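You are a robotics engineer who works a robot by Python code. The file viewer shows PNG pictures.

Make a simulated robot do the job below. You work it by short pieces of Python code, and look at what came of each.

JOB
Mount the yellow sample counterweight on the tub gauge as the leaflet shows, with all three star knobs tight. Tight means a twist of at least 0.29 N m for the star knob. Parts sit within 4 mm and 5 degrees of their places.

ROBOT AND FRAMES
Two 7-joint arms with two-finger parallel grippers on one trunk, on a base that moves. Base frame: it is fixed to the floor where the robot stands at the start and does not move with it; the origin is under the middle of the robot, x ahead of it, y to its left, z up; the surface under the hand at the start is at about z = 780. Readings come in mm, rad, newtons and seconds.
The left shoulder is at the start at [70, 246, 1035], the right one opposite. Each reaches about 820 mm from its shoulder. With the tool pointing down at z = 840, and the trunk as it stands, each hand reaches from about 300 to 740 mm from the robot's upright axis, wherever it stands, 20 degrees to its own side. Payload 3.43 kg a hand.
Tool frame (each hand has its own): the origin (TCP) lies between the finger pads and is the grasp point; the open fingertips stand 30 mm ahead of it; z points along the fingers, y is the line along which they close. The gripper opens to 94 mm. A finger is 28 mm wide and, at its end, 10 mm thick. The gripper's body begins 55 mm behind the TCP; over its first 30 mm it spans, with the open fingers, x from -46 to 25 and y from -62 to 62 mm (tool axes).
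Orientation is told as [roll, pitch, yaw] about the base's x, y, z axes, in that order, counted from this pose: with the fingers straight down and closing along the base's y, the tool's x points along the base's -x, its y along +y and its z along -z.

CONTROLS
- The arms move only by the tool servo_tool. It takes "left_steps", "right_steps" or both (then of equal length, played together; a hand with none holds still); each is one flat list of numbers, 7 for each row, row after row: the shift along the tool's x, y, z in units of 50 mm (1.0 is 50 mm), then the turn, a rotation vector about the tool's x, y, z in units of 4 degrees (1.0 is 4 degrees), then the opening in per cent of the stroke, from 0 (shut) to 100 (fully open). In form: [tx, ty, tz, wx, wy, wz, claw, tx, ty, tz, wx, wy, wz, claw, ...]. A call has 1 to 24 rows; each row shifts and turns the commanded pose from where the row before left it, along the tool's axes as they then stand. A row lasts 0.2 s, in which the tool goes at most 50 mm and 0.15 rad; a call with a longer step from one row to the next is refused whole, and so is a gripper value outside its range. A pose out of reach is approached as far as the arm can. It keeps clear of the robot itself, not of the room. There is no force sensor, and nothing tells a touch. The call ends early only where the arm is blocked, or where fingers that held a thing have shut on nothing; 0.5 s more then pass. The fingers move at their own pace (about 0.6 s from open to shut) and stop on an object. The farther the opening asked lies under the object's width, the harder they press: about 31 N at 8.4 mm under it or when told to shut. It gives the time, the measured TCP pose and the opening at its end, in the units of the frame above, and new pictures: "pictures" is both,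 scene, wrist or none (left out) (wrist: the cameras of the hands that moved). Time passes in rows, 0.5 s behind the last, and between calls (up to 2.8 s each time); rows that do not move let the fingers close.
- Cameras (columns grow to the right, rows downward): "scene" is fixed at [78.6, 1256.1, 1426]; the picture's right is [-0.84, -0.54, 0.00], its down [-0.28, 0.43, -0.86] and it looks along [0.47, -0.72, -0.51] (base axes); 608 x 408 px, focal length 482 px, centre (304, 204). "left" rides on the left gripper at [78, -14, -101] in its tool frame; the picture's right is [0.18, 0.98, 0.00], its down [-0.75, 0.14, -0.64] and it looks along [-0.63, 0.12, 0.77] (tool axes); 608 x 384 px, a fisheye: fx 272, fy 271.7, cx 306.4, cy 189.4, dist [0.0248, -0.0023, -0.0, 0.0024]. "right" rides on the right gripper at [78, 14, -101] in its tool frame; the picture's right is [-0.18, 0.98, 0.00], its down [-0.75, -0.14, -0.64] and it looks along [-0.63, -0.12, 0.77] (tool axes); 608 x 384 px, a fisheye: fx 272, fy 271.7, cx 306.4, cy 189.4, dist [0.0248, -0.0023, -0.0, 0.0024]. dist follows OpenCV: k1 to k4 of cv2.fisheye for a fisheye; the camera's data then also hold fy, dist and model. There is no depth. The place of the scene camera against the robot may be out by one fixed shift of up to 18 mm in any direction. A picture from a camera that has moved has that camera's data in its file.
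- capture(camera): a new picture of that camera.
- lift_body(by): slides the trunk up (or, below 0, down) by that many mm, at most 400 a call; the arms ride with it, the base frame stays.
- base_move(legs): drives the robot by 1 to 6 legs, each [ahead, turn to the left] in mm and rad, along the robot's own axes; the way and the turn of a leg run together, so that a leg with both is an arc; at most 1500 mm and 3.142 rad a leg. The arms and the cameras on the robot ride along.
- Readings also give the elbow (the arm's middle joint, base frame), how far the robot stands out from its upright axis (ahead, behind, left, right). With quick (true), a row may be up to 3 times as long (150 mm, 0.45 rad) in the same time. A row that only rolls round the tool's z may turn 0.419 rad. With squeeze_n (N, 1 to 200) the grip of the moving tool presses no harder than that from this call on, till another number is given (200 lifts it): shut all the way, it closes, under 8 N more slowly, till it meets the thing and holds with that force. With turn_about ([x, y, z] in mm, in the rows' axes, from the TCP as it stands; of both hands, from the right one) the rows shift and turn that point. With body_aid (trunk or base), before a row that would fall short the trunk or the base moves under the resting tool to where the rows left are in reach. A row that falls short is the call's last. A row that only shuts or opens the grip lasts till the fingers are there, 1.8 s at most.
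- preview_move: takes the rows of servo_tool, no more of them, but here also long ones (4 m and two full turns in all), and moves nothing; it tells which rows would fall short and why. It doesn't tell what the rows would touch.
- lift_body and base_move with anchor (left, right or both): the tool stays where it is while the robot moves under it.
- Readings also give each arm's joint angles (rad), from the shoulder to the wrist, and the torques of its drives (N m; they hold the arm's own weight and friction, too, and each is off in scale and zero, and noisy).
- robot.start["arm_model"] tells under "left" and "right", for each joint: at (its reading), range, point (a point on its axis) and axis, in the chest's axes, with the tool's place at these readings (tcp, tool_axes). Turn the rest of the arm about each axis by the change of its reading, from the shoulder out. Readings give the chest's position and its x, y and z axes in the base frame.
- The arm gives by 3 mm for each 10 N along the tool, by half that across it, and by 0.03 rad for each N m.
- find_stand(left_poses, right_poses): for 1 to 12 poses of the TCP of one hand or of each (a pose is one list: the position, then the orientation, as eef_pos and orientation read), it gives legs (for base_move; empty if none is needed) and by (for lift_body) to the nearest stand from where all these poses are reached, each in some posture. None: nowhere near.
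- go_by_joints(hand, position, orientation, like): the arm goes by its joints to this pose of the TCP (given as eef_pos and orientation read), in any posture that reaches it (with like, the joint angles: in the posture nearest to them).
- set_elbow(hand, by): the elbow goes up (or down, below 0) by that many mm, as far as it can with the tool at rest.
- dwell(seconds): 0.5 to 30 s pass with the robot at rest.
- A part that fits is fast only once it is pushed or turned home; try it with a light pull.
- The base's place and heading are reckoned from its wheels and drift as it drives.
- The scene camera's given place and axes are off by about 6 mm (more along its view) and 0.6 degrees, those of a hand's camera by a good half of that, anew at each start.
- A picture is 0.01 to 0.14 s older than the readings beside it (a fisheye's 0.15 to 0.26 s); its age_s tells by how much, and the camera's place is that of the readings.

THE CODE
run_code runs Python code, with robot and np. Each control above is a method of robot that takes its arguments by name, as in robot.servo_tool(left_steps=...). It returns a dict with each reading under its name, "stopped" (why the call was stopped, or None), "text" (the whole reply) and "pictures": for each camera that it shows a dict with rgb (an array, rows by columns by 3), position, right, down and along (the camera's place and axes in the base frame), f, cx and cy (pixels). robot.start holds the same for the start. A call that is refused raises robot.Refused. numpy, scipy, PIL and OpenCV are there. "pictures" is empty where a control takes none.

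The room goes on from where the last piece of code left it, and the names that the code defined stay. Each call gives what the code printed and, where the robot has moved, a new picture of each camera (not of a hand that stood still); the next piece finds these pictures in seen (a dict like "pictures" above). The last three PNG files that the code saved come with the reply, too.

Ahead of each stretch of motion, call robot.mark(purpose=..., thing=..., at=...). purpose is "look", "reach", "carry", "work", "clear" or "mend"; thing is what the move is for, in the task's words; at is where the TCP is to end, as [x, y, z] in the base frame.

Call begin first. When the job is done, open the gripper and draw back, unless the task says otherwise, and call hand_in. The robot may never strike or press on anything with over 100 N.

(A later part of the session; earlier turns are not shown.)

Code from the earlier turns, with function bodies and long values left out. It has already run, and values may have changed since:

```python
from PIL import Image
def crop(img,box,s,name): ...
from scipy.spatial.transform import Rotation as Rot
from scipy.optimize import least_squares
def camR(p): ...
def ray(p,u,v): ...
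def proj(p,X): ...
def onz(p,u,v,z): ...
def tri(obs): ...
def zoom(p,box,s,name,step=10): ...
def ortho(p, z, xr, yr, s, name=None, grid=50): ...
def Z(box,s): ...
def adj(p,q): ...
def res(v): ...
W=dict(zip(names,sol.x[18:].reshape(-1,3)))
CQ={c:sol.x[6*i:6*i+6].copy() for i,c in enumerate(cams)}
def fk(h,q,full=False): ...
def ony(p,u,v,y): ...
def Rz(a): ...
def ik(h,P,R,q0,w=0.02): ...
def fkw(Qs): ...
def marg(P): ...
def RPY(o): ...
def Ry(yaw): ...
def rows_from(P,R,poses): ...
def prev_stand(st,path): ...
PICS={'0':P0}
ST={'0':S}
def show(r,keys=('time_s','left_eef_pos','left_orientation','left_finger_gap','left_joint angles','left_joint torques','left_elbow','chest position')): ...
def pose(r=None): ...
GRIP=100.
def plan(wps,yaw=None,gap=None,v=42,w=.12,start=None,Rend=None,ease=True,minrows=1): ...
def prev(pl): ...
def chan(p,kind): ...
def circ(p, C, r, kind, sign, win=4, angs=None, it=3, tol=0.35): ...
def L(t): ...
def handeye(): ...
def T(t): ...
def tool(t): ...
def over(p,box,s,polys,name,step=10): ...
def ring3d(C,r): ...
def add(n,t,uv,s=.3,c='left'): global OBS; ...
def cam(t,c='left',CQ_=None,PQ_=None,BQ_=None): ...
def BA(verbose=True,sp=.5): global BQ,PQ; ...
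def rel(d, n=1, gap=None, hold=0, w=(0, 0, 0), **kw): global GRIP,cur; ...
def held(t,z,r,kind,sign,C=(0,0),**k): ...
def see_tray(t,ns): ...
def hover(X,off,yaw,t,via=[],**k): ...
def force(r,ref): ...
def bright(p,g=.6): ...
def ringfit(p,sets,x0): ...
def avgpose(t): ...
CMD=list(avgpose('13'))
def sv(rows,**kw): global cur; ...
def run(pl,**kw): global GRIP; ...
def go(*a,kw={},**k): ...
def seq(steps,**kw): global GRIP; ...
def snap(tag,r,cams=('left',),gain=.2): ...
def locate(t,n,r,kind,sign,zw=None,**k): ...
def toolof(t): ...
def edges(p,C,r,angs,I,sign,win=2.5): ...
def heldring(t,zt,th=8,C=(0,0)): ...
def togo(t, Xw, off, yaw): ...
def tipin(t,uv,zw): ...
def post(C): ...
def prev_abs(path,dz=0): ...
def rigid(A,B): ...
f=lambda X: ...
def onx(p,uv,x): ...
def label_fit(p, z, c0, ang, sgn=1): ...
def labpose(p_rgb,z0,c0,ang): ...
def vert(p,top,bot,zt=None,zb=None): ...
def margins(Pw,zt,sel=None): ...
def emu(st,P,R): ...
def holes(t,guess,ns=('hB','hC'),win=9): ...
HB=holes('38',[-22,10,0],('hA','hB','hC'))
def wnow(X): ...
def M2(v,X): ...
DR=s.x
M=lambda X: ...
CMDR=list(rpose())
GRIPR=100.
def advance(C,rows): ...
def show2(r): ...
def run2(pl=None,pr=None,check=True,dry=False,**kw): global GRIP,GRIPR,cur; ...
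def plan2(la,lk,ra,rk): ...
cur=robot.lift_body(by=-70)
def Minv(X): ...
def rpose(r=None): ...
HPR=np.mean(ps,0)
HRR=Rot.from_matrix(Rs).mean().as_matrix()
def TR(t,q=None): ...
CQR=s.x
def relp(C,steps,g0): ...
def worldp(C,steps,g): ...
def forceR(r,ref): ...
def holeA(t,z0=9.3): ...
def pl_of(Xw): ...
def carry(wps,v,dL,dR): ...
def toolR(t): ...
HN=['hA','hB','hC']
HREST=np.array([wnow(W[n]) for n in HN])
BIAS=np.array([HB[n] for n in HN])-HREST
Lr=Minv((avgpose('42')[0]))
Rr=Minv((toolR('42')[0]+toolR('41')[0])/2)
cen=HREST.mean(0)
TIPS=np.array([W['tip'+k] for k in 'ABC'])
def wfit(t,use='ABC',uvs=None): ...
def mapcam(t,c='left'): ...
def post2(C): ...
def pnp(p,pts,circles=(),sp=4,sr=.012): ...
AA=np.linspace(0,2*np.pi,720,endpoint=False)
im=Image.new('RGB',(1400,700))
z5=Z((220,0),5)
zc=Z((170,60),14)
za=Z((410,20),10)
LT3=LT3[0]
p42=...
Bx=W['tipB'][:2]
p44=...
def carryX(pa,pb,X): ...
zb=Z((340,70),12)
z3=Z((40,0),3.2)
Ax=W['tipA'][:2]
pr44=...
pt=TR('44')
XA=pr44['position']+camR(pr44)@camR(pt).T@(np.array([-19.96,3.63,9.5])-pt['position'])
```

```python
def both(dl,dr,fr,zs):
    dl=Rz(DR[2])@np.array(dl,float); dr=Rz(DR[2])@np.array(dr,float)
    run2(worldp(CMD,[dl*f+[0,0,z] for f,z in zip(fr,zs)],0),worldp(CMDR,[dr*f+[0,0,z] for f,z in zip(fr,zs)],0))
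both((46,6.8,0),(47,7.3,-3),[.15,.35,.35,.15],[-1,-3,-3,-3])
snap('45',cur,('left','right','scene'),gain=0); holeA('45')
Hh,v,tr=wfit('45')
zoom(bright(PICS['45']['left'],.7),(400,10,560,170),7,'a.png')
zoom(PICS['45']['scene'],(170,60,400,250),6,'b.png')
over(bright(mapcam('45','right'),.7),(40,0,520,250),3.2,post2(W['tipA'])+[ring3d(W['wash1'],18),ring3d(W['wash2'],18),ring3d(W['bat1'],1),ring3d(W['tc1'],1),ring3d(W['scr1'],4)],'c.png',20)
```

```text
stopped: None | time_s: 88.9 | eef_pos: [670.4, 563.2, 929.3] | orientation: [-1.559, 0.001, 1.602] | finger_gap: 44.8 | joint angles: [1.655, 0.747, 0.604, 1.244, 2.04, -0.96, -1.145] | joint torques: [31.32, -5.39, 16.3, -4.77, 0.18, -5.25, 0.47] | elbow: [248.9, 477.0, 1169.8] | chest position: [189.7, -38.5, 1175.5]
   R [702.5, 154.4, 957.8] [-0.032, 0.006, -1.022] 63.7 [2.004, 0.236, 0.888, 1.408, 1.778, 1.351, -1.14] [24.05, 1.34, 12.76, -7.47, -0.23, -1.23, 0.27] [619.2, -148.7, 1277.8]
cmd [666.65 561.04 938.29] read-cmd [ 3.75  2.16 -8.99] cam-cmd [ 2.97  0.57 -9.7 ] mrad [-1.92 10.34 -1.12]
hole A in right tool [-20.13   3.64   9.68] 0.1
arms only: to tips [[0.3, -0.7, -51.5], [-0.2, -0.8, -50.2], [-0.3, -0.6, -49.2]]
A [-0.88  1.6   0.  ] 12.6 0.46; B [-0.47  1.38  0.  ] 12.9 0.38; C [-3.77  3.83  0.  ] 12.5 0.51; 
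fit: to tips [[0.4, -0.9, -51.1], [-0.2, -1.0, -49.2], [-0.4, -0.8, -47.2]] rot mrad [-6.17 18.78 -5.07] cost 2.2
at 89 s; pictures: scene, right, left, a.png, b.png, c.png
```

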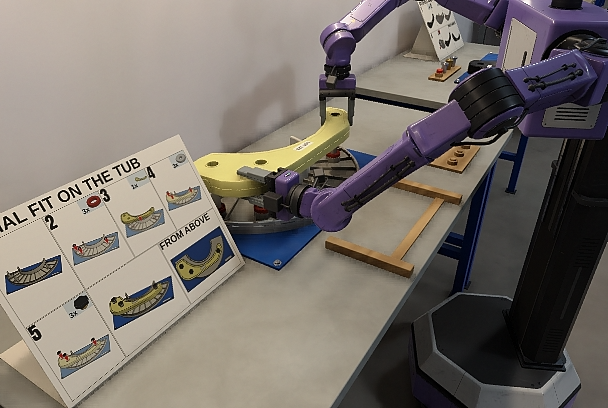

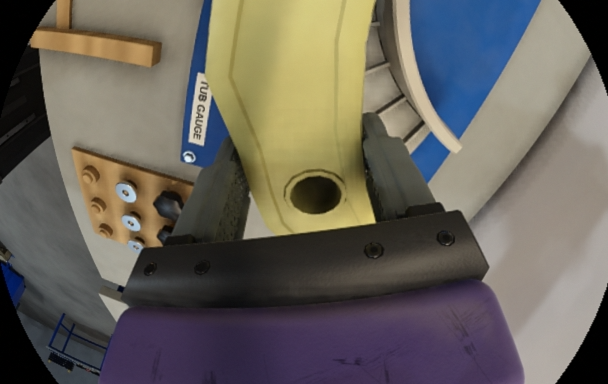

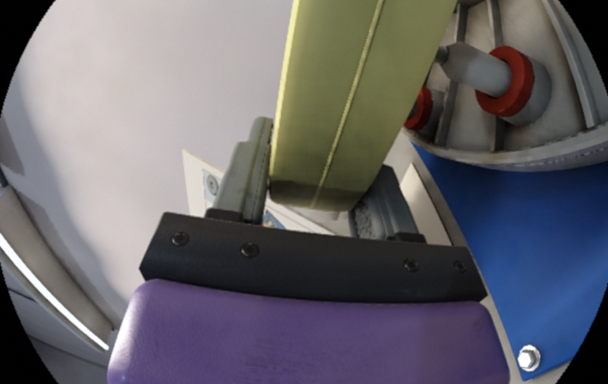

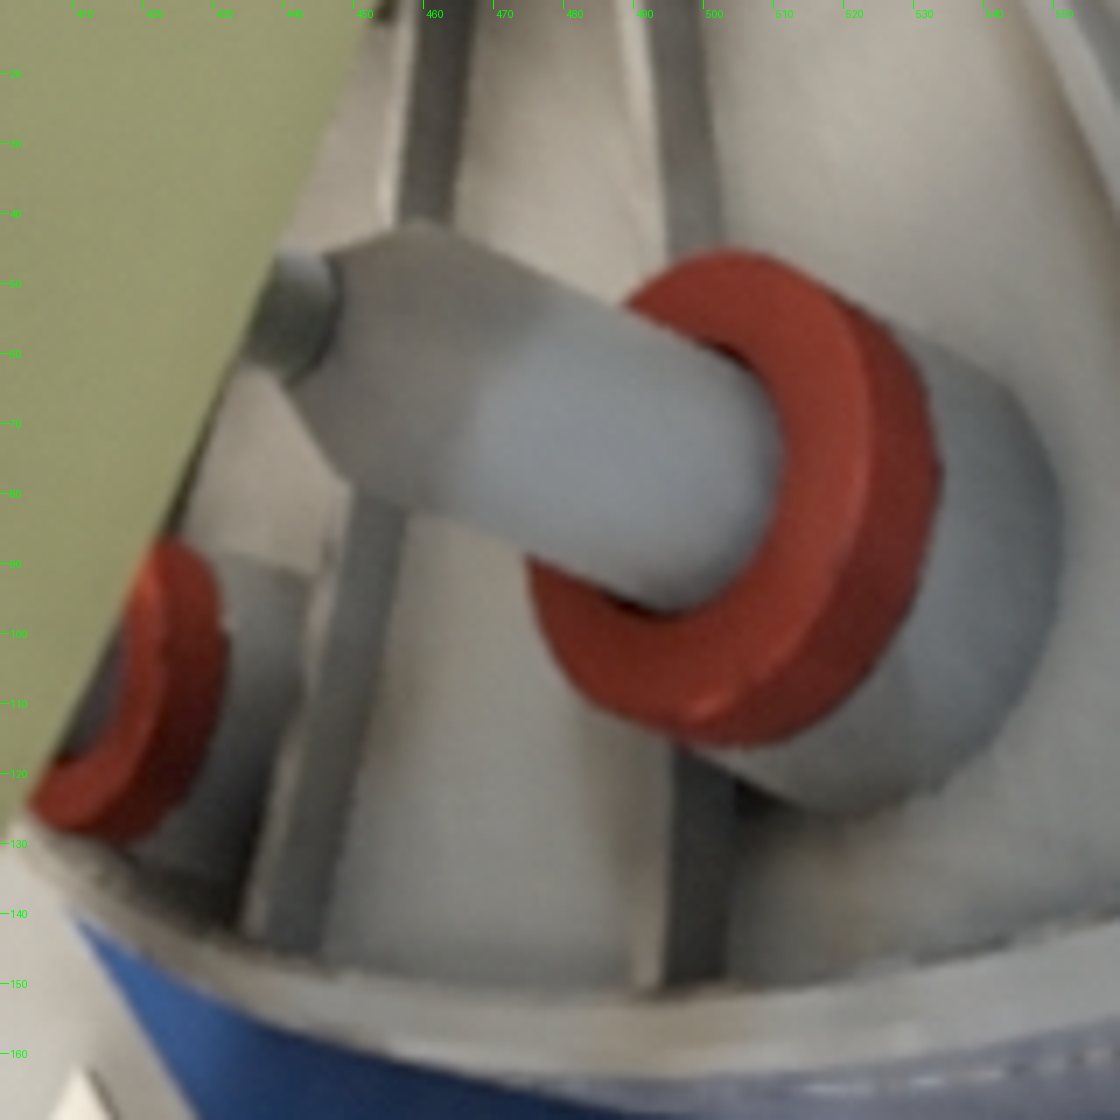

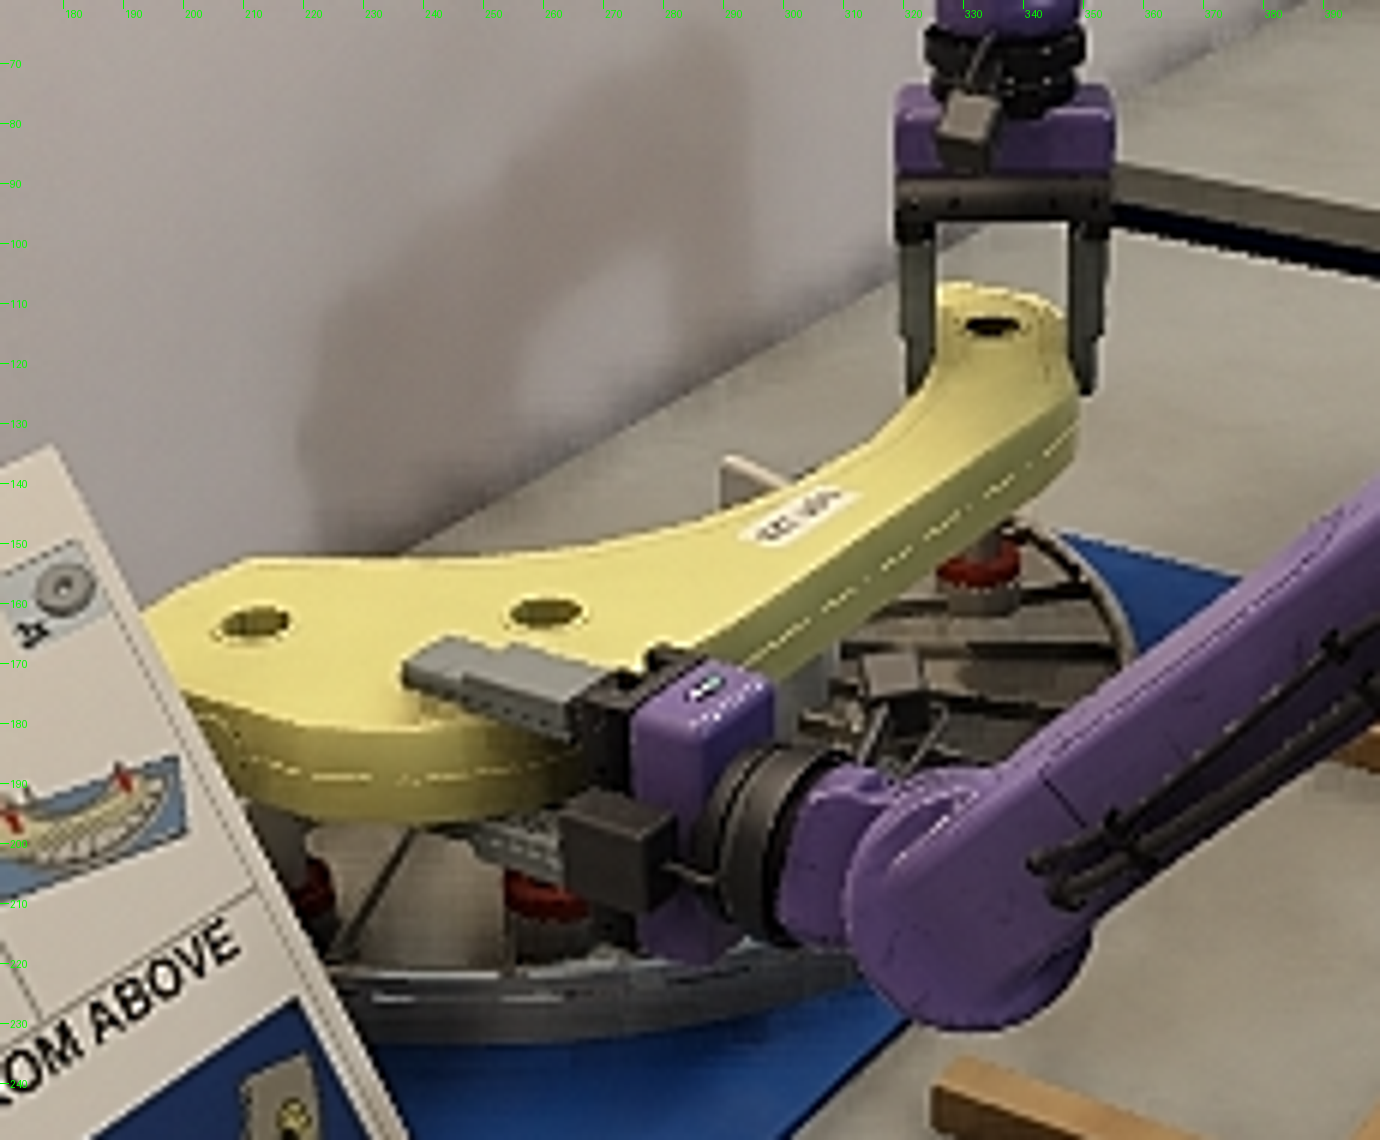

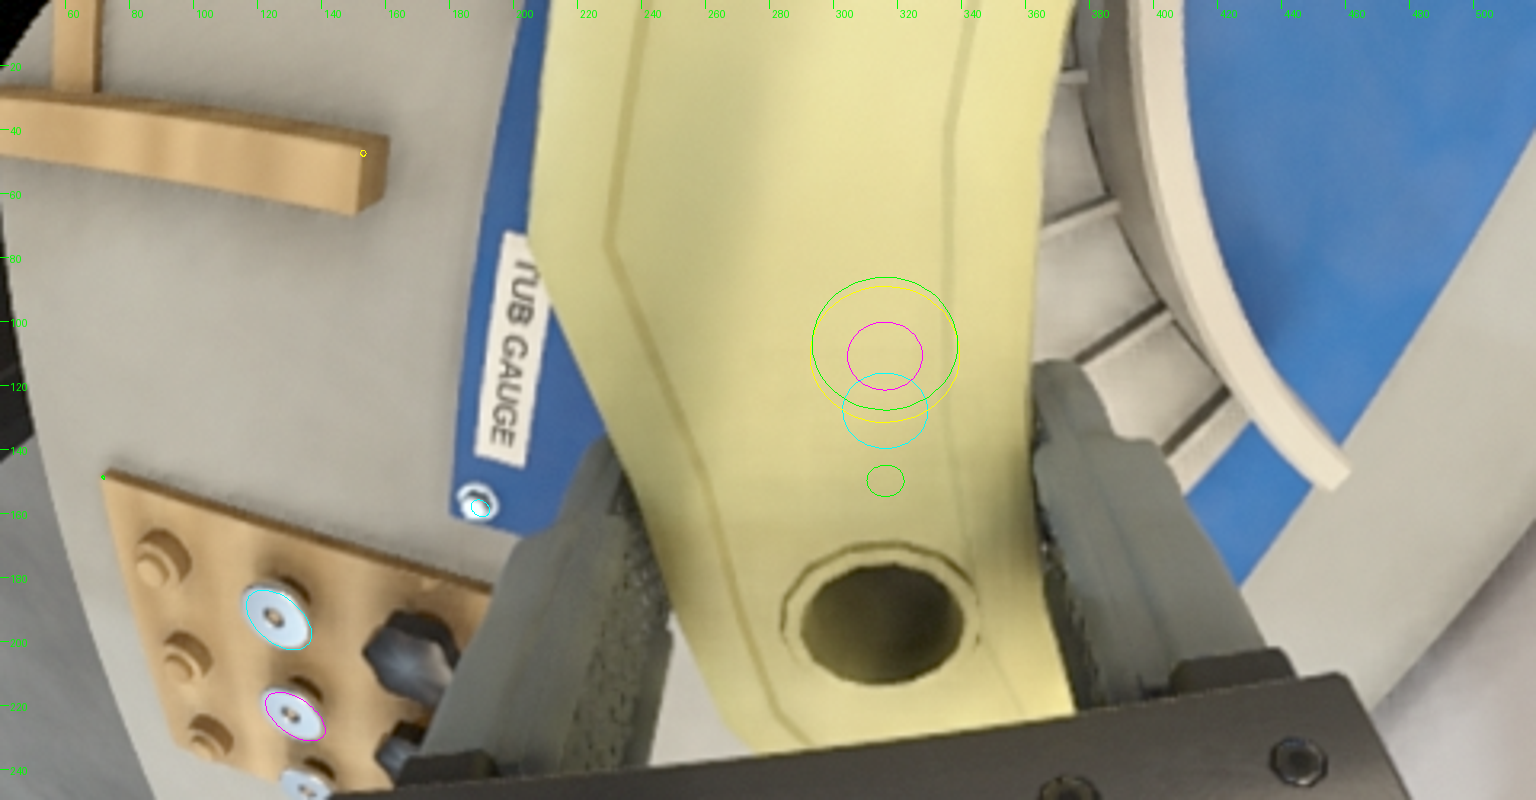

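```python
both((.5,0,0),(1,0,-1),[1,0,0,0],[-7,-10,-13,-10])
snap('46',cur,('left','right','scene'),gain=0); holeA('46'); print(force(cur,ST['45']),forceR(cur,ST['45']))
Hh,v,tr=wfit('46')
zoom(bright(PICS['46']['right'],.7),(270,150,360,230),10,'a.png')
zoom(PICS['46']['scene'],(190,100,380,230),7.5,'b.png')
```

```text
stopped: None | time_s: 90.3 | eef_pos: [670.4, 561.1, 891.4] | orientation: [-1.561, -0.005, 1.604] | finger_gap: 44.8 | joint angles: [1.52, 0.691, 0.642, 1.122, 2.051, -1.019, -1.108] | joint torques: [31.48, -4.25, 14.77, -4.89, 0.12, -5.32, 0.54] | elbow: [260.5, 465.2, 1140.3] | chest position: [189.5, -38.8, 1175.5]
   R [706.2, 154.5, 917.8] [-0.027, 0.005, -1.021] 63.7 [1.923, 0.223, 0.871, 1.386, 1.751, 1.279, -1.105] [24.69, -0.62, 12.8, -7.06, -0.11, -1.29, 0.34] [626.3, -138.9, 1253.4]
cmd [667.15 561.04 898.29] read-cmd [ 3.25  0.06 -6.89] cam-cmd [ 2.49 -1.85 -8.55] mrad [ 1.45  9.46 -0.23]
hole A in right tool [-20.22   3.65   9.79] 0.1
[ 3.46 -2.62 -2.95 -0.5  -0.93  0.63] [ 0.27 -3.81 -0.53  1.36  0.22  0.1 ]
arms only: to tips [[-2.2, 0.8, -11.3], [-0.5, 0.7, -11.5], [-0.3, 0.4, -10.8]]
A [0.06 0.25 0.  ] 12.1 0.28; B [-0.28  1.89  0.  ] 12.8 0.25; C [-3.88  4.88  0.  ] 12.6 0.35; 
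fit: to tips [[-2.3, 0.2, -11.4], [-0.9, 0.2, -10.3], [-0.7, -0.1, -8.3]] rot mrad [-3.96 19.71  0.49] cost 2.8
at 90 s; pictures: scene, right, left, a.png, b.png
```

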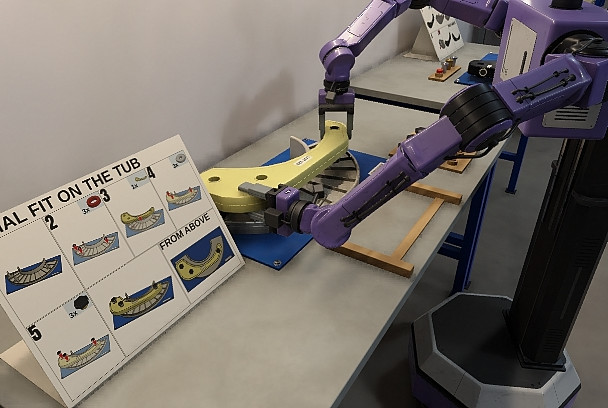

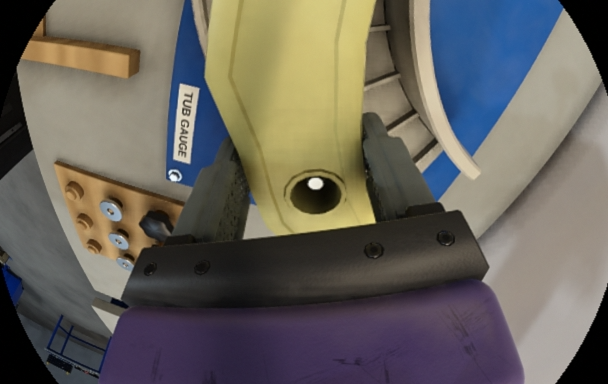

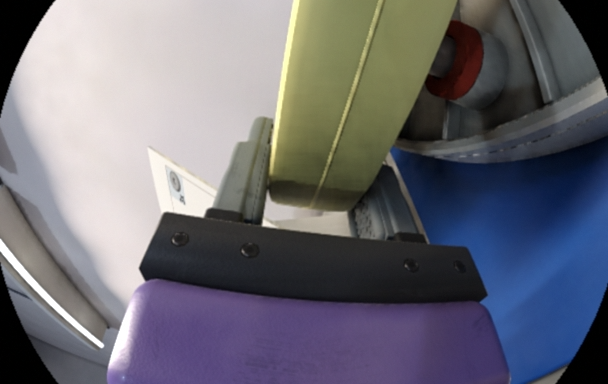

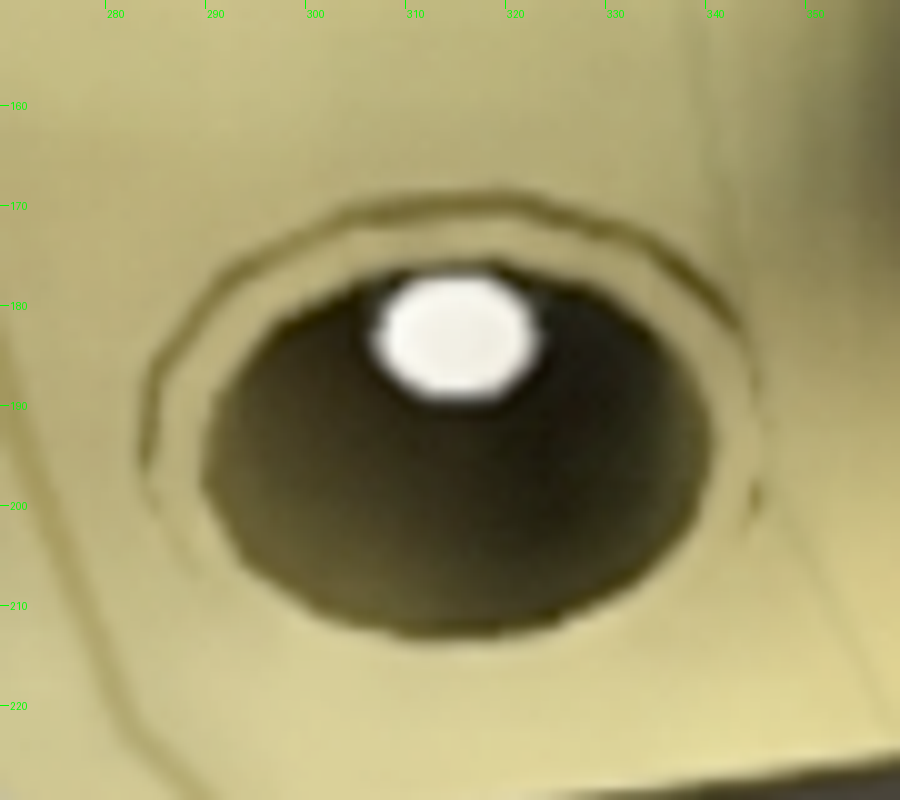

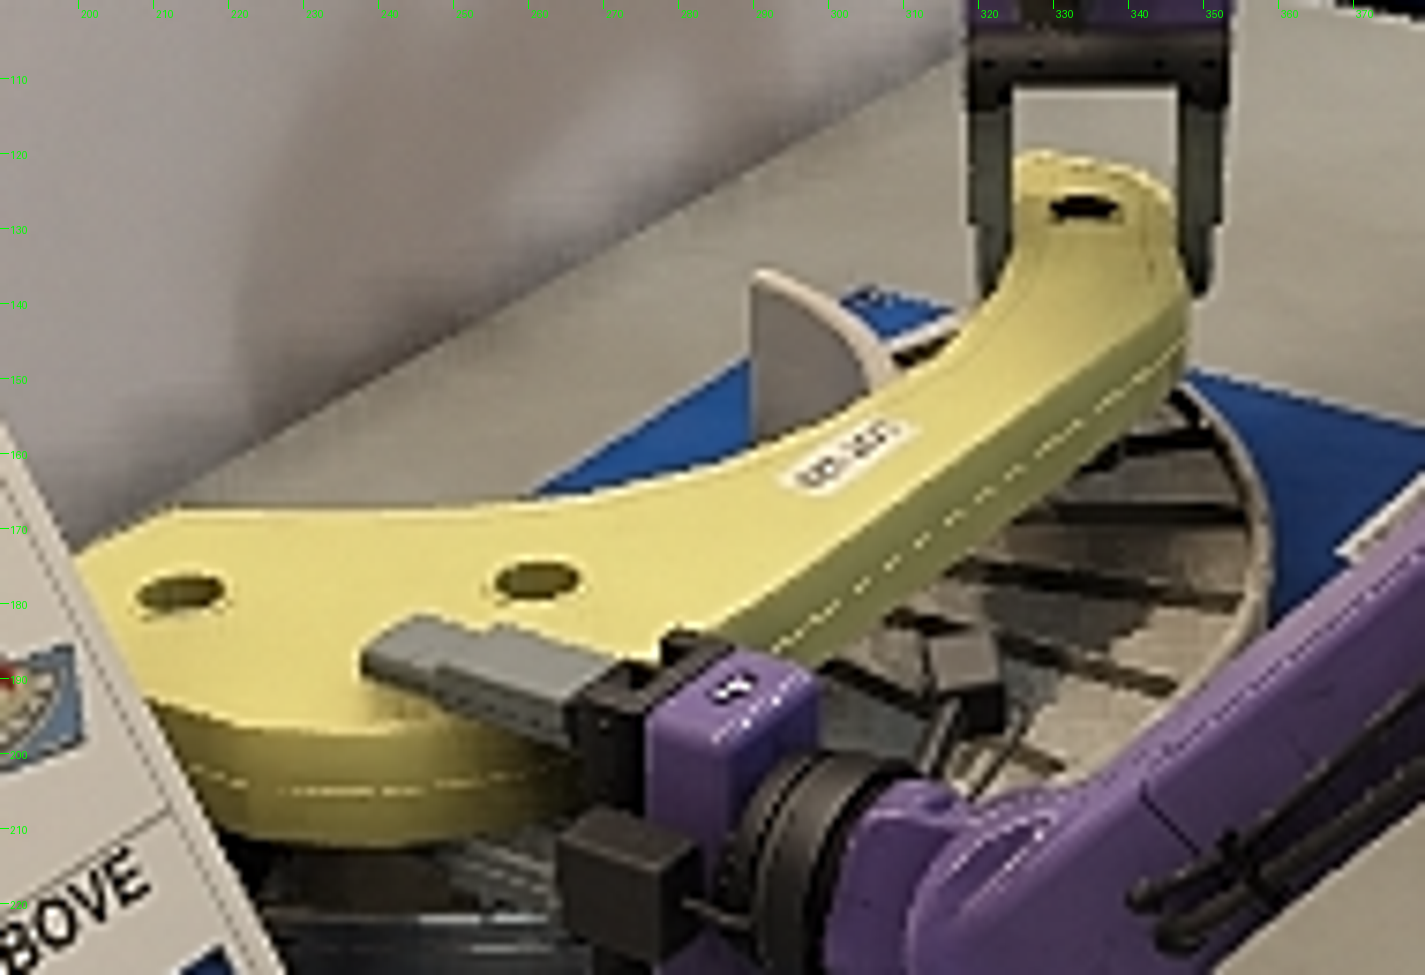

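```python
both((-.3,0,0),(-.8,0,0),[1,0,0,0],[-5,-6,-7,-6])
snap('47',cur,('left','right','scene'),gain=0); holeA('47'); print(force(cur,ST['46']),forceR(cur,ST['46']),rpose()[0]-CMDR[0])
zoom(bright(PICS['47']['right'],.7),(270,150,360,240),10,'a.png')
zoom(PICS['47']['scene'],(190,100,400,270),7,'b.png')
```

```text
stopped: None | time_s: 91.6 | eef_pos: [671.3, 561.7, 867.6] | orientation: [-1.56, -0.004, 1.601] | finger_gap: 44.8 | joint angles: [1.435, 0.651, 0.665, 1.03, 2.049, -1.052, -1.07] | joint torques: [31.67, -2.27, 13.21, -6.09, 0.67, -5.2, 0.64] | elbow: [268.1, 460.5, 1117.3] | chest position: [189.4, -38.3, 1174.1]
   R [705.2, 153.5, 892.0] [-0.027, 0.004, -1.021] 63.7 [1.873, 0.211, 0.862, 1.367, 1.733, 1.239, -1.082] [23.91, -0.2, 12.54, -6.11, 0.05, -0.68, 0.14] [628.5, -133.2, 1241.7]
cmd [666.85 561.04 874.29] read-cmd [ 4.45  0.66 -6.69] cam-cmd [ 2.76 -0.69 -9.22] mrad [ 1.12  9.93 -0.96]
hole A in right tool [-20.27   3.68   9.78] 0.11
[-0.49 -4.05 -0.46 -0.26 -0.46  0.54] [ 2.61  2.29 -0.66 -0.36 -0.28 -0.21] [ 3.16  0.14 -5.5 ]
at 92 s; pictures: scene, right, left, a.png, b.png
```

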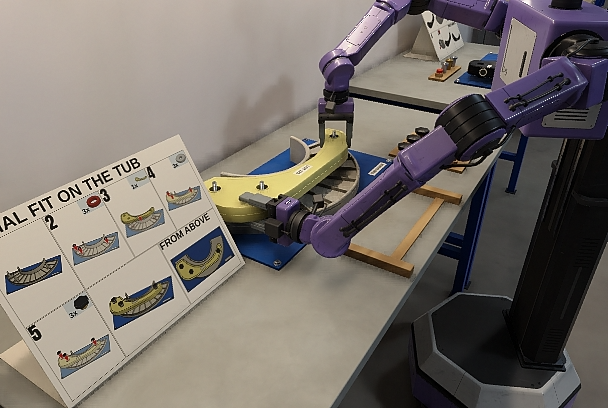

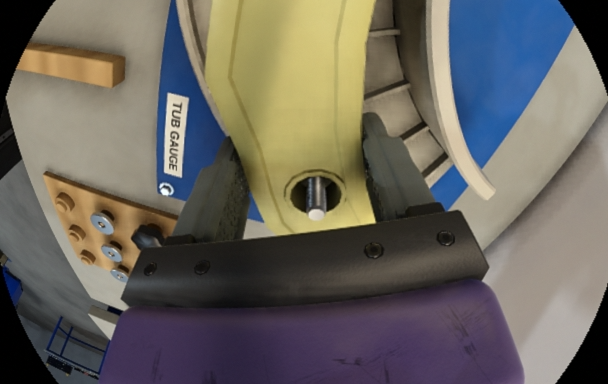

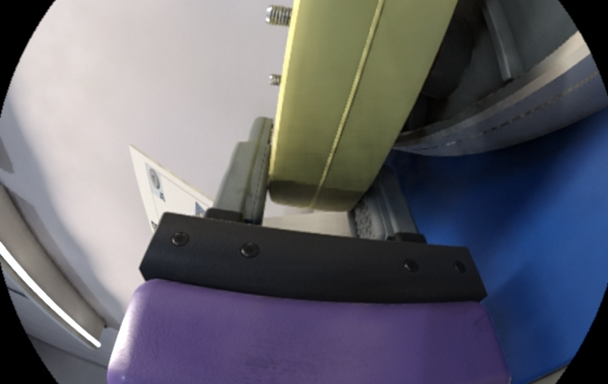

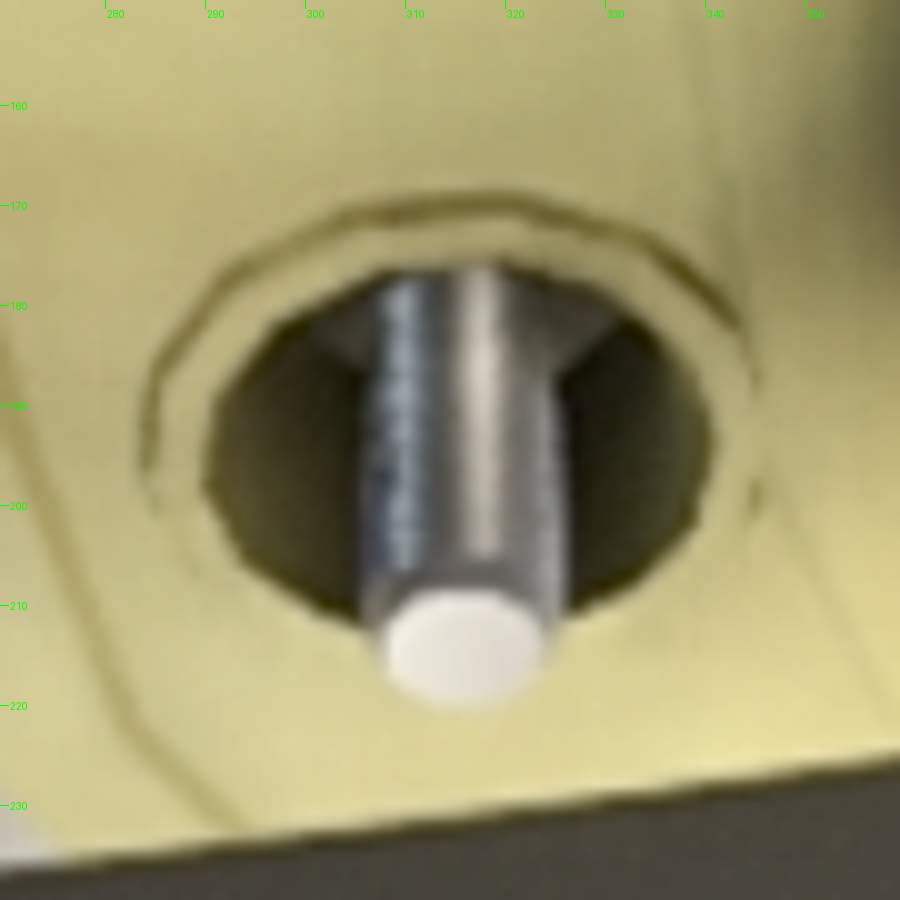

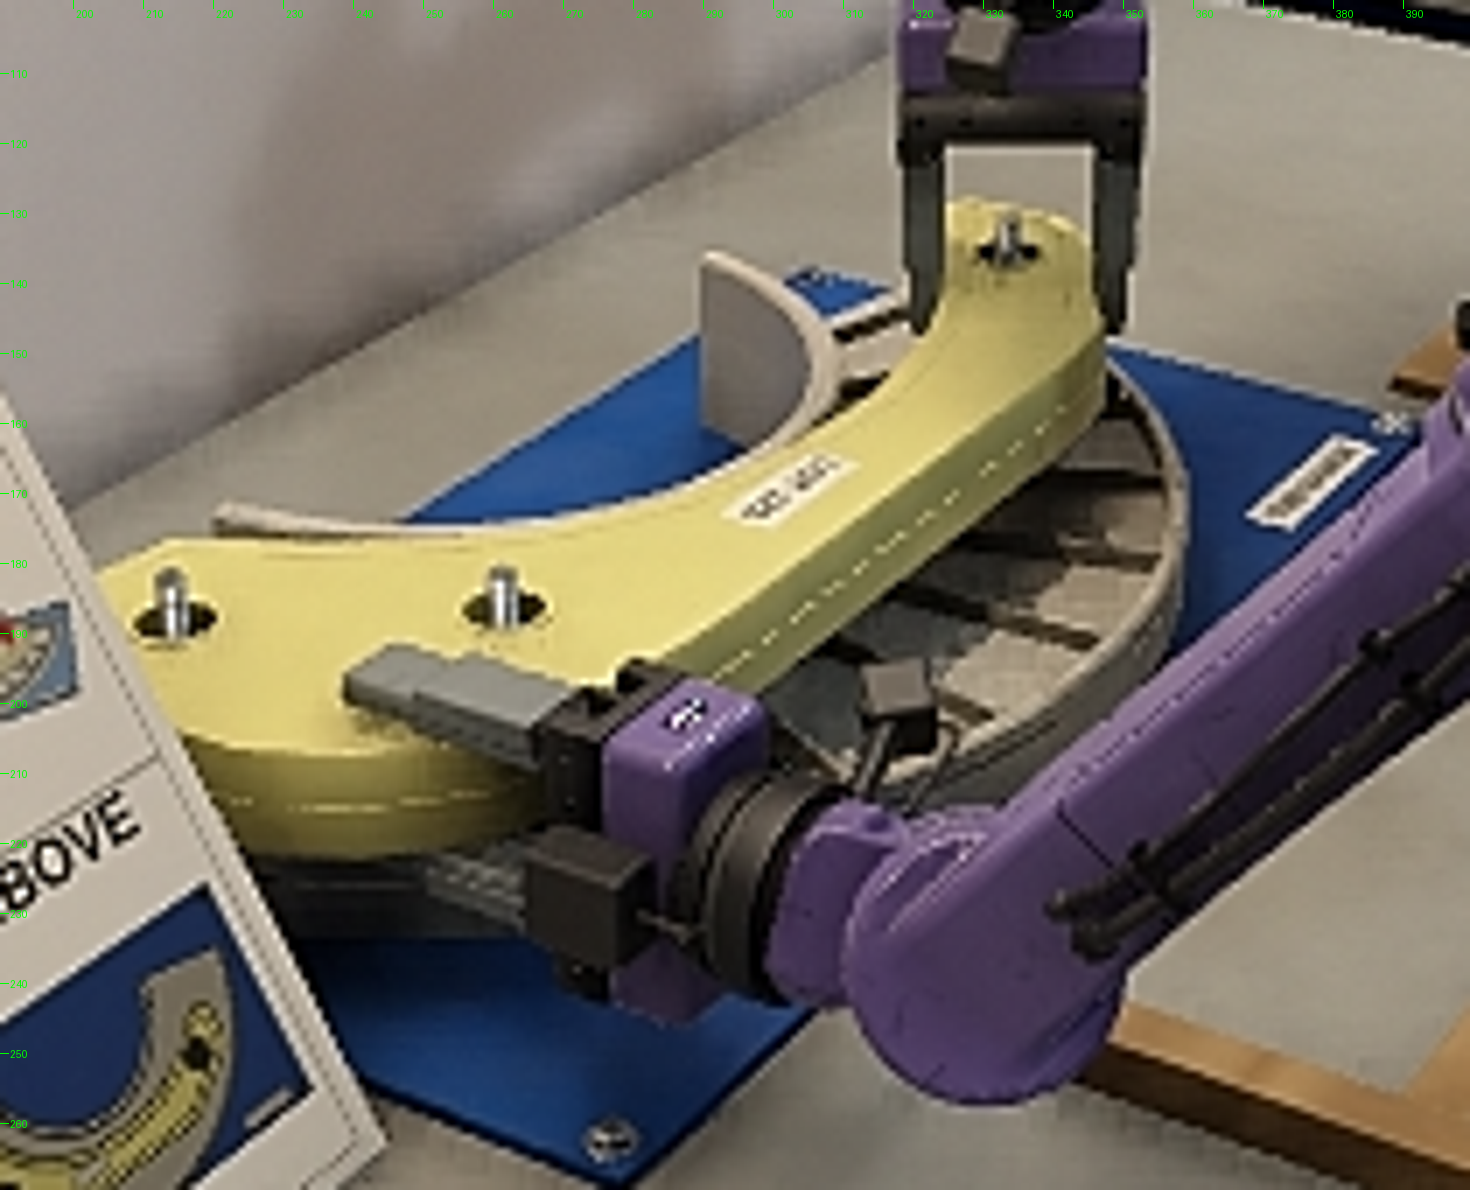

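```python
run2(worldp(CMD,[(0,0,-6),(0,0,-6),(.5,0,-4),(1,0,-3),(1,0,-3)],0),worldp(CMDR,[(0,0,-5.5),(0,0,-5.5),(.5,0,-3.5),(1,0,-2),(1,0,-2)],0))
snap('48',cur,('left','right','scene'),gain=0); holeA('48'); print(force(cur,ST['47']),forceR(cur,ST['47']),rpose()[0]-CMDR[0])
zoom(bright(PICS['48']['left'],.6),(220,0,520,260),5,'a.png')
zoom(bright(PICS['48']['scene'],.7),(190,100,400,280),7,'b.png')
zoom(PICS['48']['left'],(235,0,300,95),12,'c.png')
```

```text
stopped: None | time_s: 93.1 | eef_pos: [669.9, 561.5, 856.8] | orientation: [-1.581, 0.002, 1.602] | finger_gap: 44.5 | joint angles: [1.356, 0.604, 0.689, 0.916, 2.044, -1.087, -1.007] | joint torques: [21.79, -2.69, 7.33, -2.61, -0.04, -2.33, 0.18] | elbow: [277.7, 452.4, 1100.7] | chest position: [184.2, -41.8, 1175.4]
   R [703.8, 154.2, 882.6] [0.003, -0.009, -1.021] 63.7 [1.85, 0.194, 0.85, 1.354, 1.707, 1.204, -1.049] [19.44, 0.61, 9.43, -5.33, 0.25, -0.96, 0.11] [629.0, -127.5, 1235.3]
cmd [669.35 561.04 852.29] read-cmd [0.55 0.46 4.51] cam-cmd [ 0.68 -1.06  2.27] mrad [ -2.56 -11.15  -1.66]
hole A in right tool [-20.12   3.69   9.65] 0.1
[ 2.39  2.1  11.98 -1.32 -1.56 -0.88] [-0.82  2.7   9.83 -0.73 -0.05 -0.02] [-0.74  0.84  3.6 ]
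at 93 s; pictures: scene, right, left, a.png, b.png, c.png
```

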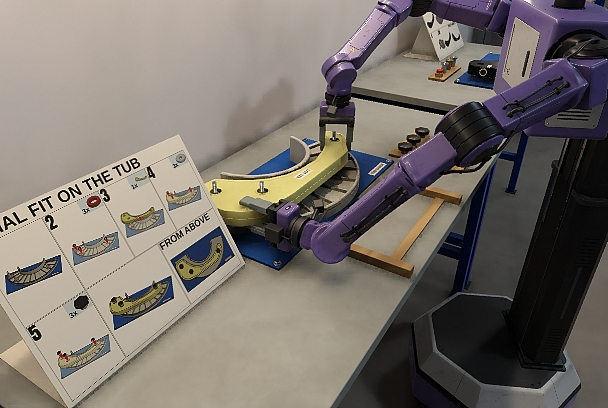

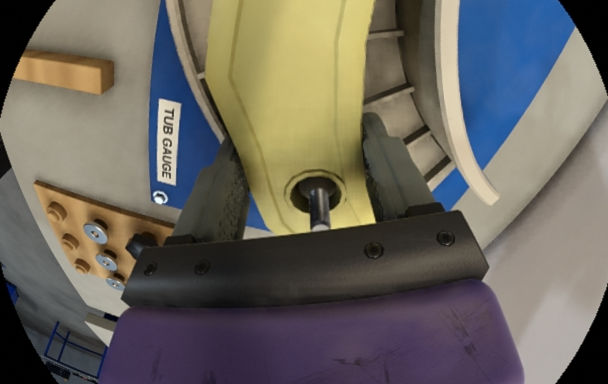

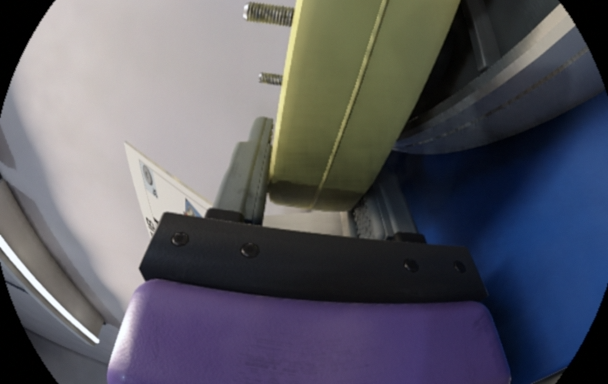

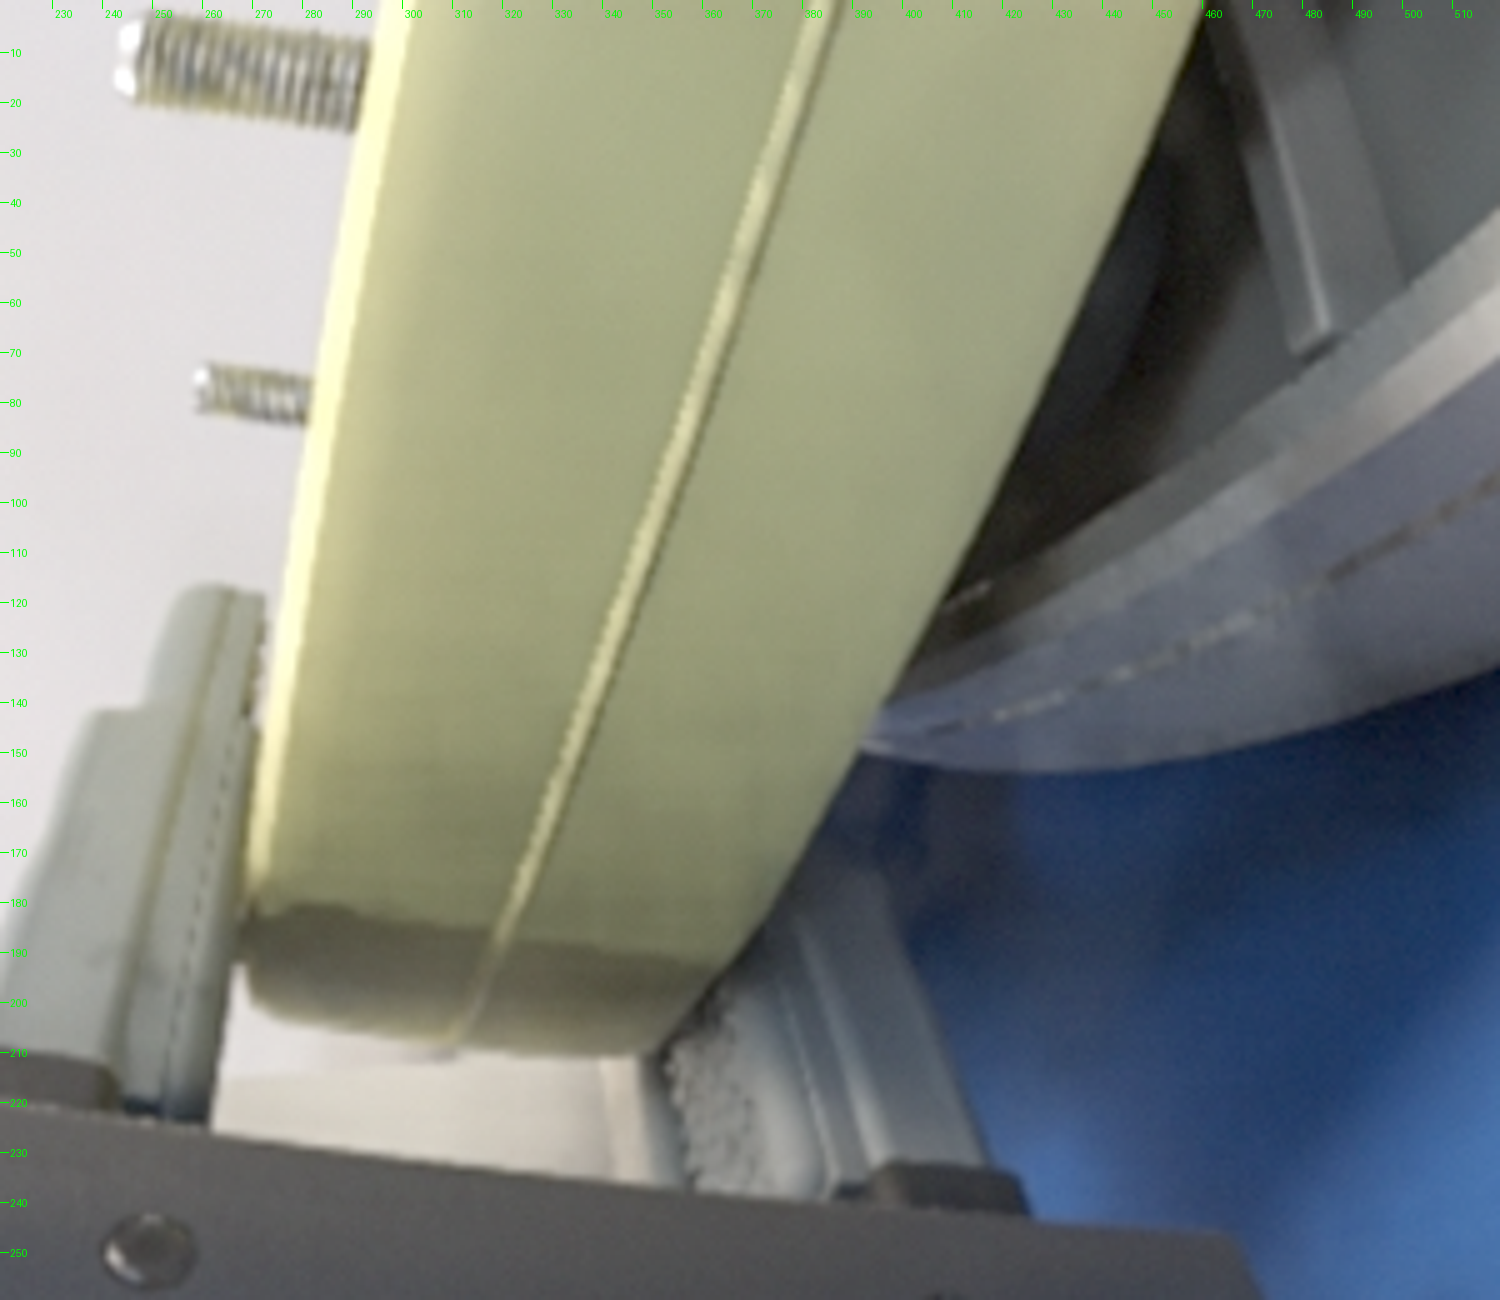

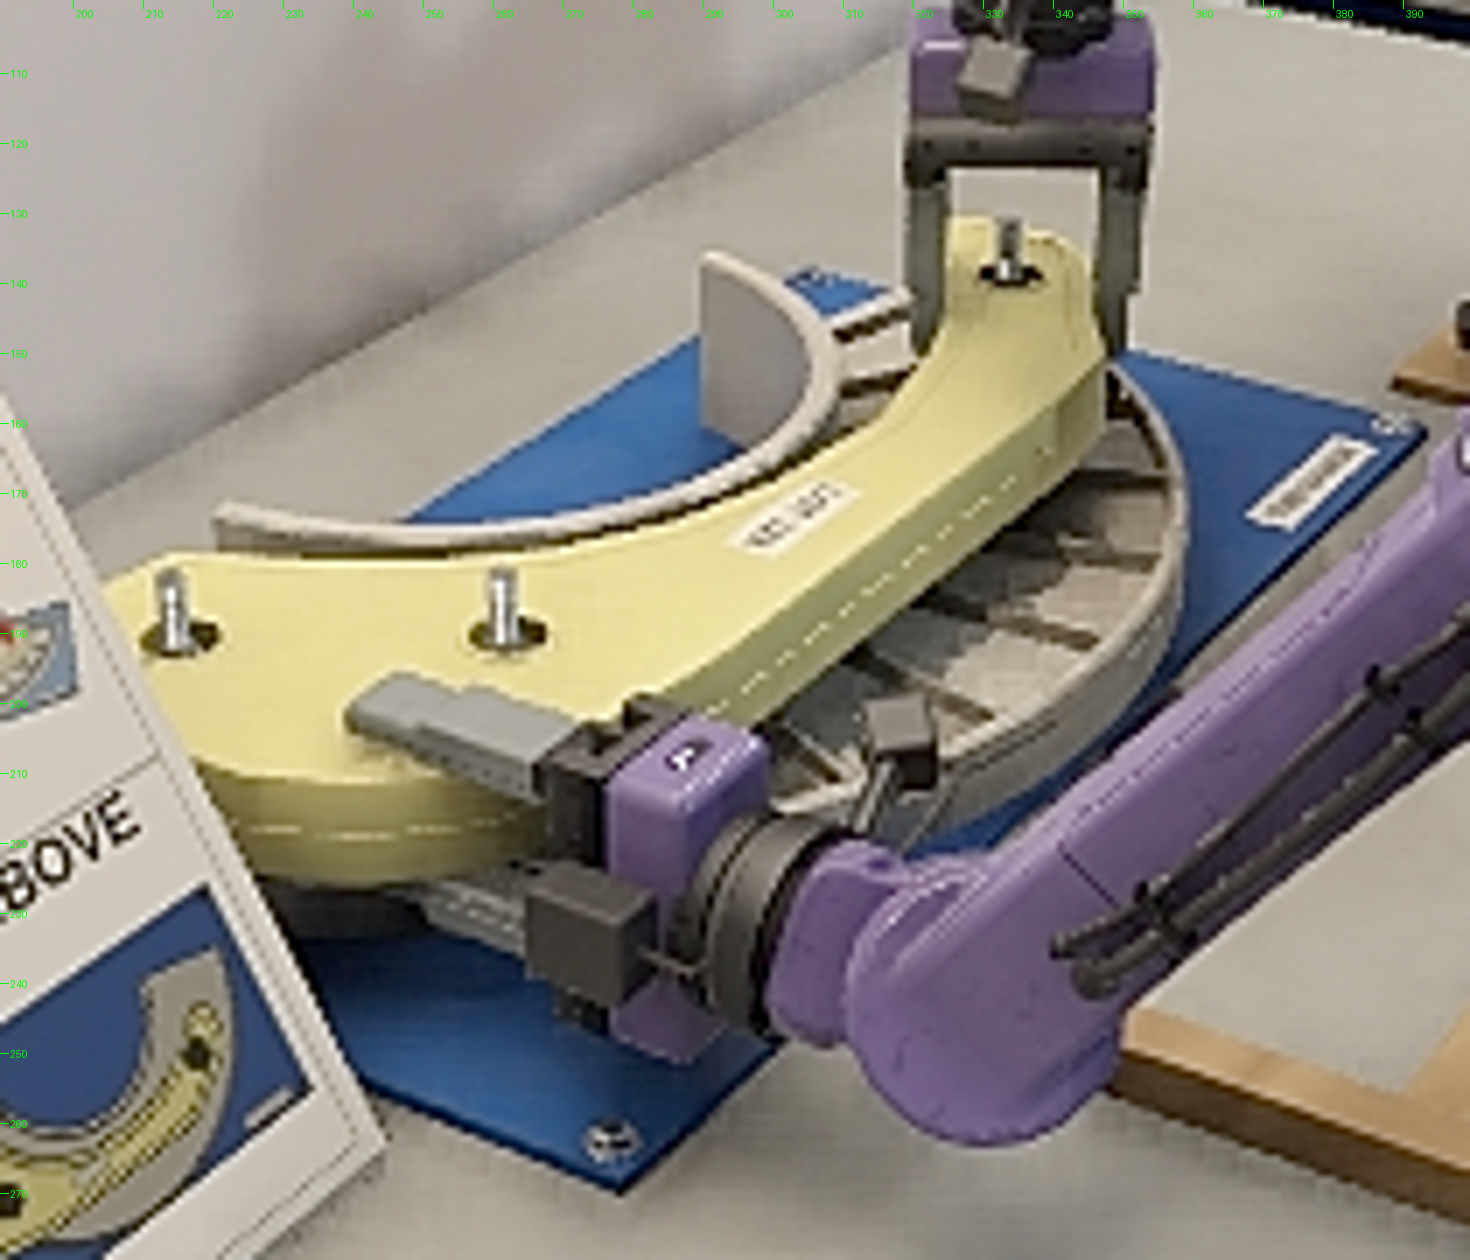

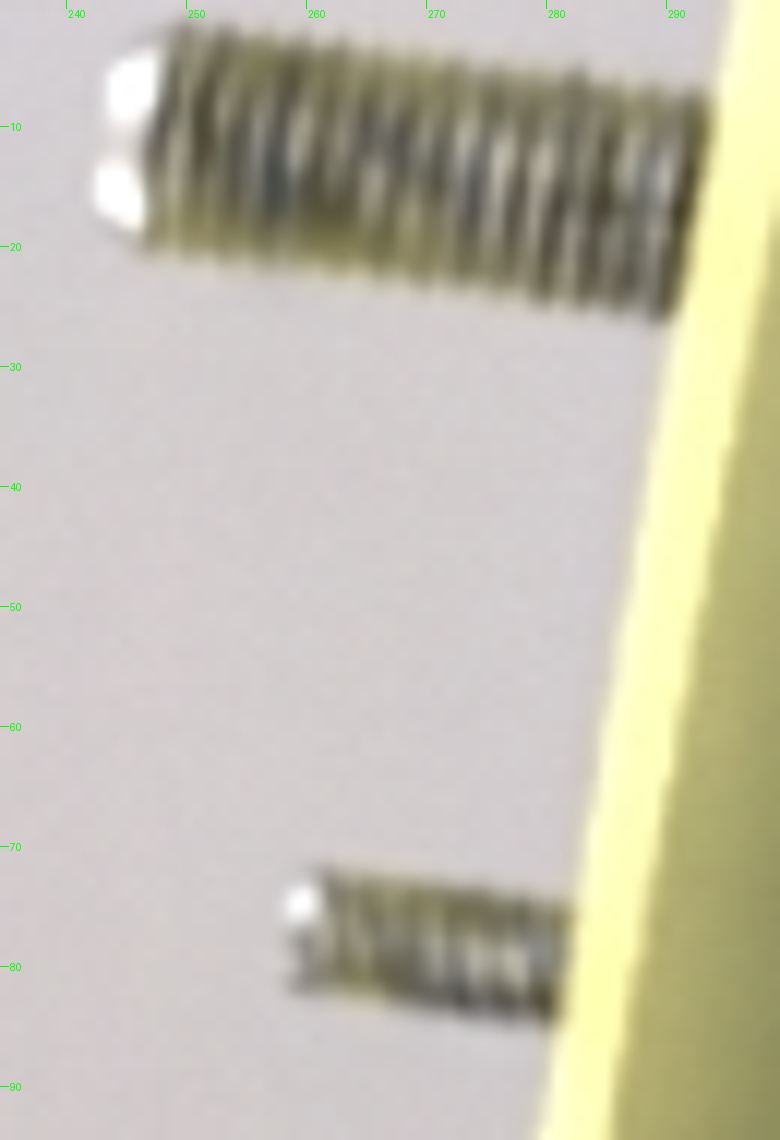

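```python
robot.mark(purpose='clear',thing='yellow sample counterweight',at=[600,559,856])
run2(relp(CMD,[(0,-2,0,52),(0,0,0),(0,0,0)],GRIP),relp(CMDR,[(0,0,-2,82),(0,0,0),(0,0,0)],GRIPR))
snap('49',cur,('left','right','scene'),gain=0); print(force(cur,ST['48']),forceR(cur,ST['48']),rpose()[0]-CMDR[0])
zoom(bright(PICS['49']['left'],.6),(220,0,520,260),5,'a.png')
zoom(bright(PICS['49']['scene'],.7),(190,100,400,280),7,'b.png')
```

```text
stopped: None | time_s: 94.3 | eef_pos: [672.2, 560.1, 855.6] | orientation: [-1.577, -0.001, 1.601] | finger_gap: 52.1 | joint angles: [1.358, 0.602, 0.689, 0.915, 2.04, -1.082, -1.007] | joint torques: [15.2, 3.11, 2.86, -3.23, 0.23, -0.25, -0.07] | elbow: [279.2, 447.0, 1099.8] | chest position: [184.5, -42.5, 1176.1]
   R [704.2, 153.1, 879.4] [0.002, 0.0, -1.023] 81.8 [1.84, 0.195, 0.853, 1.347, 1.71, 1.197, -1.051] [17.87, 1.2, 6.5, -3.09, 0.01, -0.06, 0.13] [625.4, -127.9, 1232.3]
cmd [669.35 561.03 854.29] read-cmd [ 2.85 -0.93  1.31] cam-cmd [ 1.55 -2.98 -0.32] mrad [-2.15 -6.92 -3.67]
[ 2.26 -7.95  8.63 -0.37 -0.29 -0.13] [10.13  6.47  0.41  0.24  1.52  0.04] [-0.34 -0.26 -1.6 ]
at 94 s; pictures: scene, right, left, a.png, b.png
```

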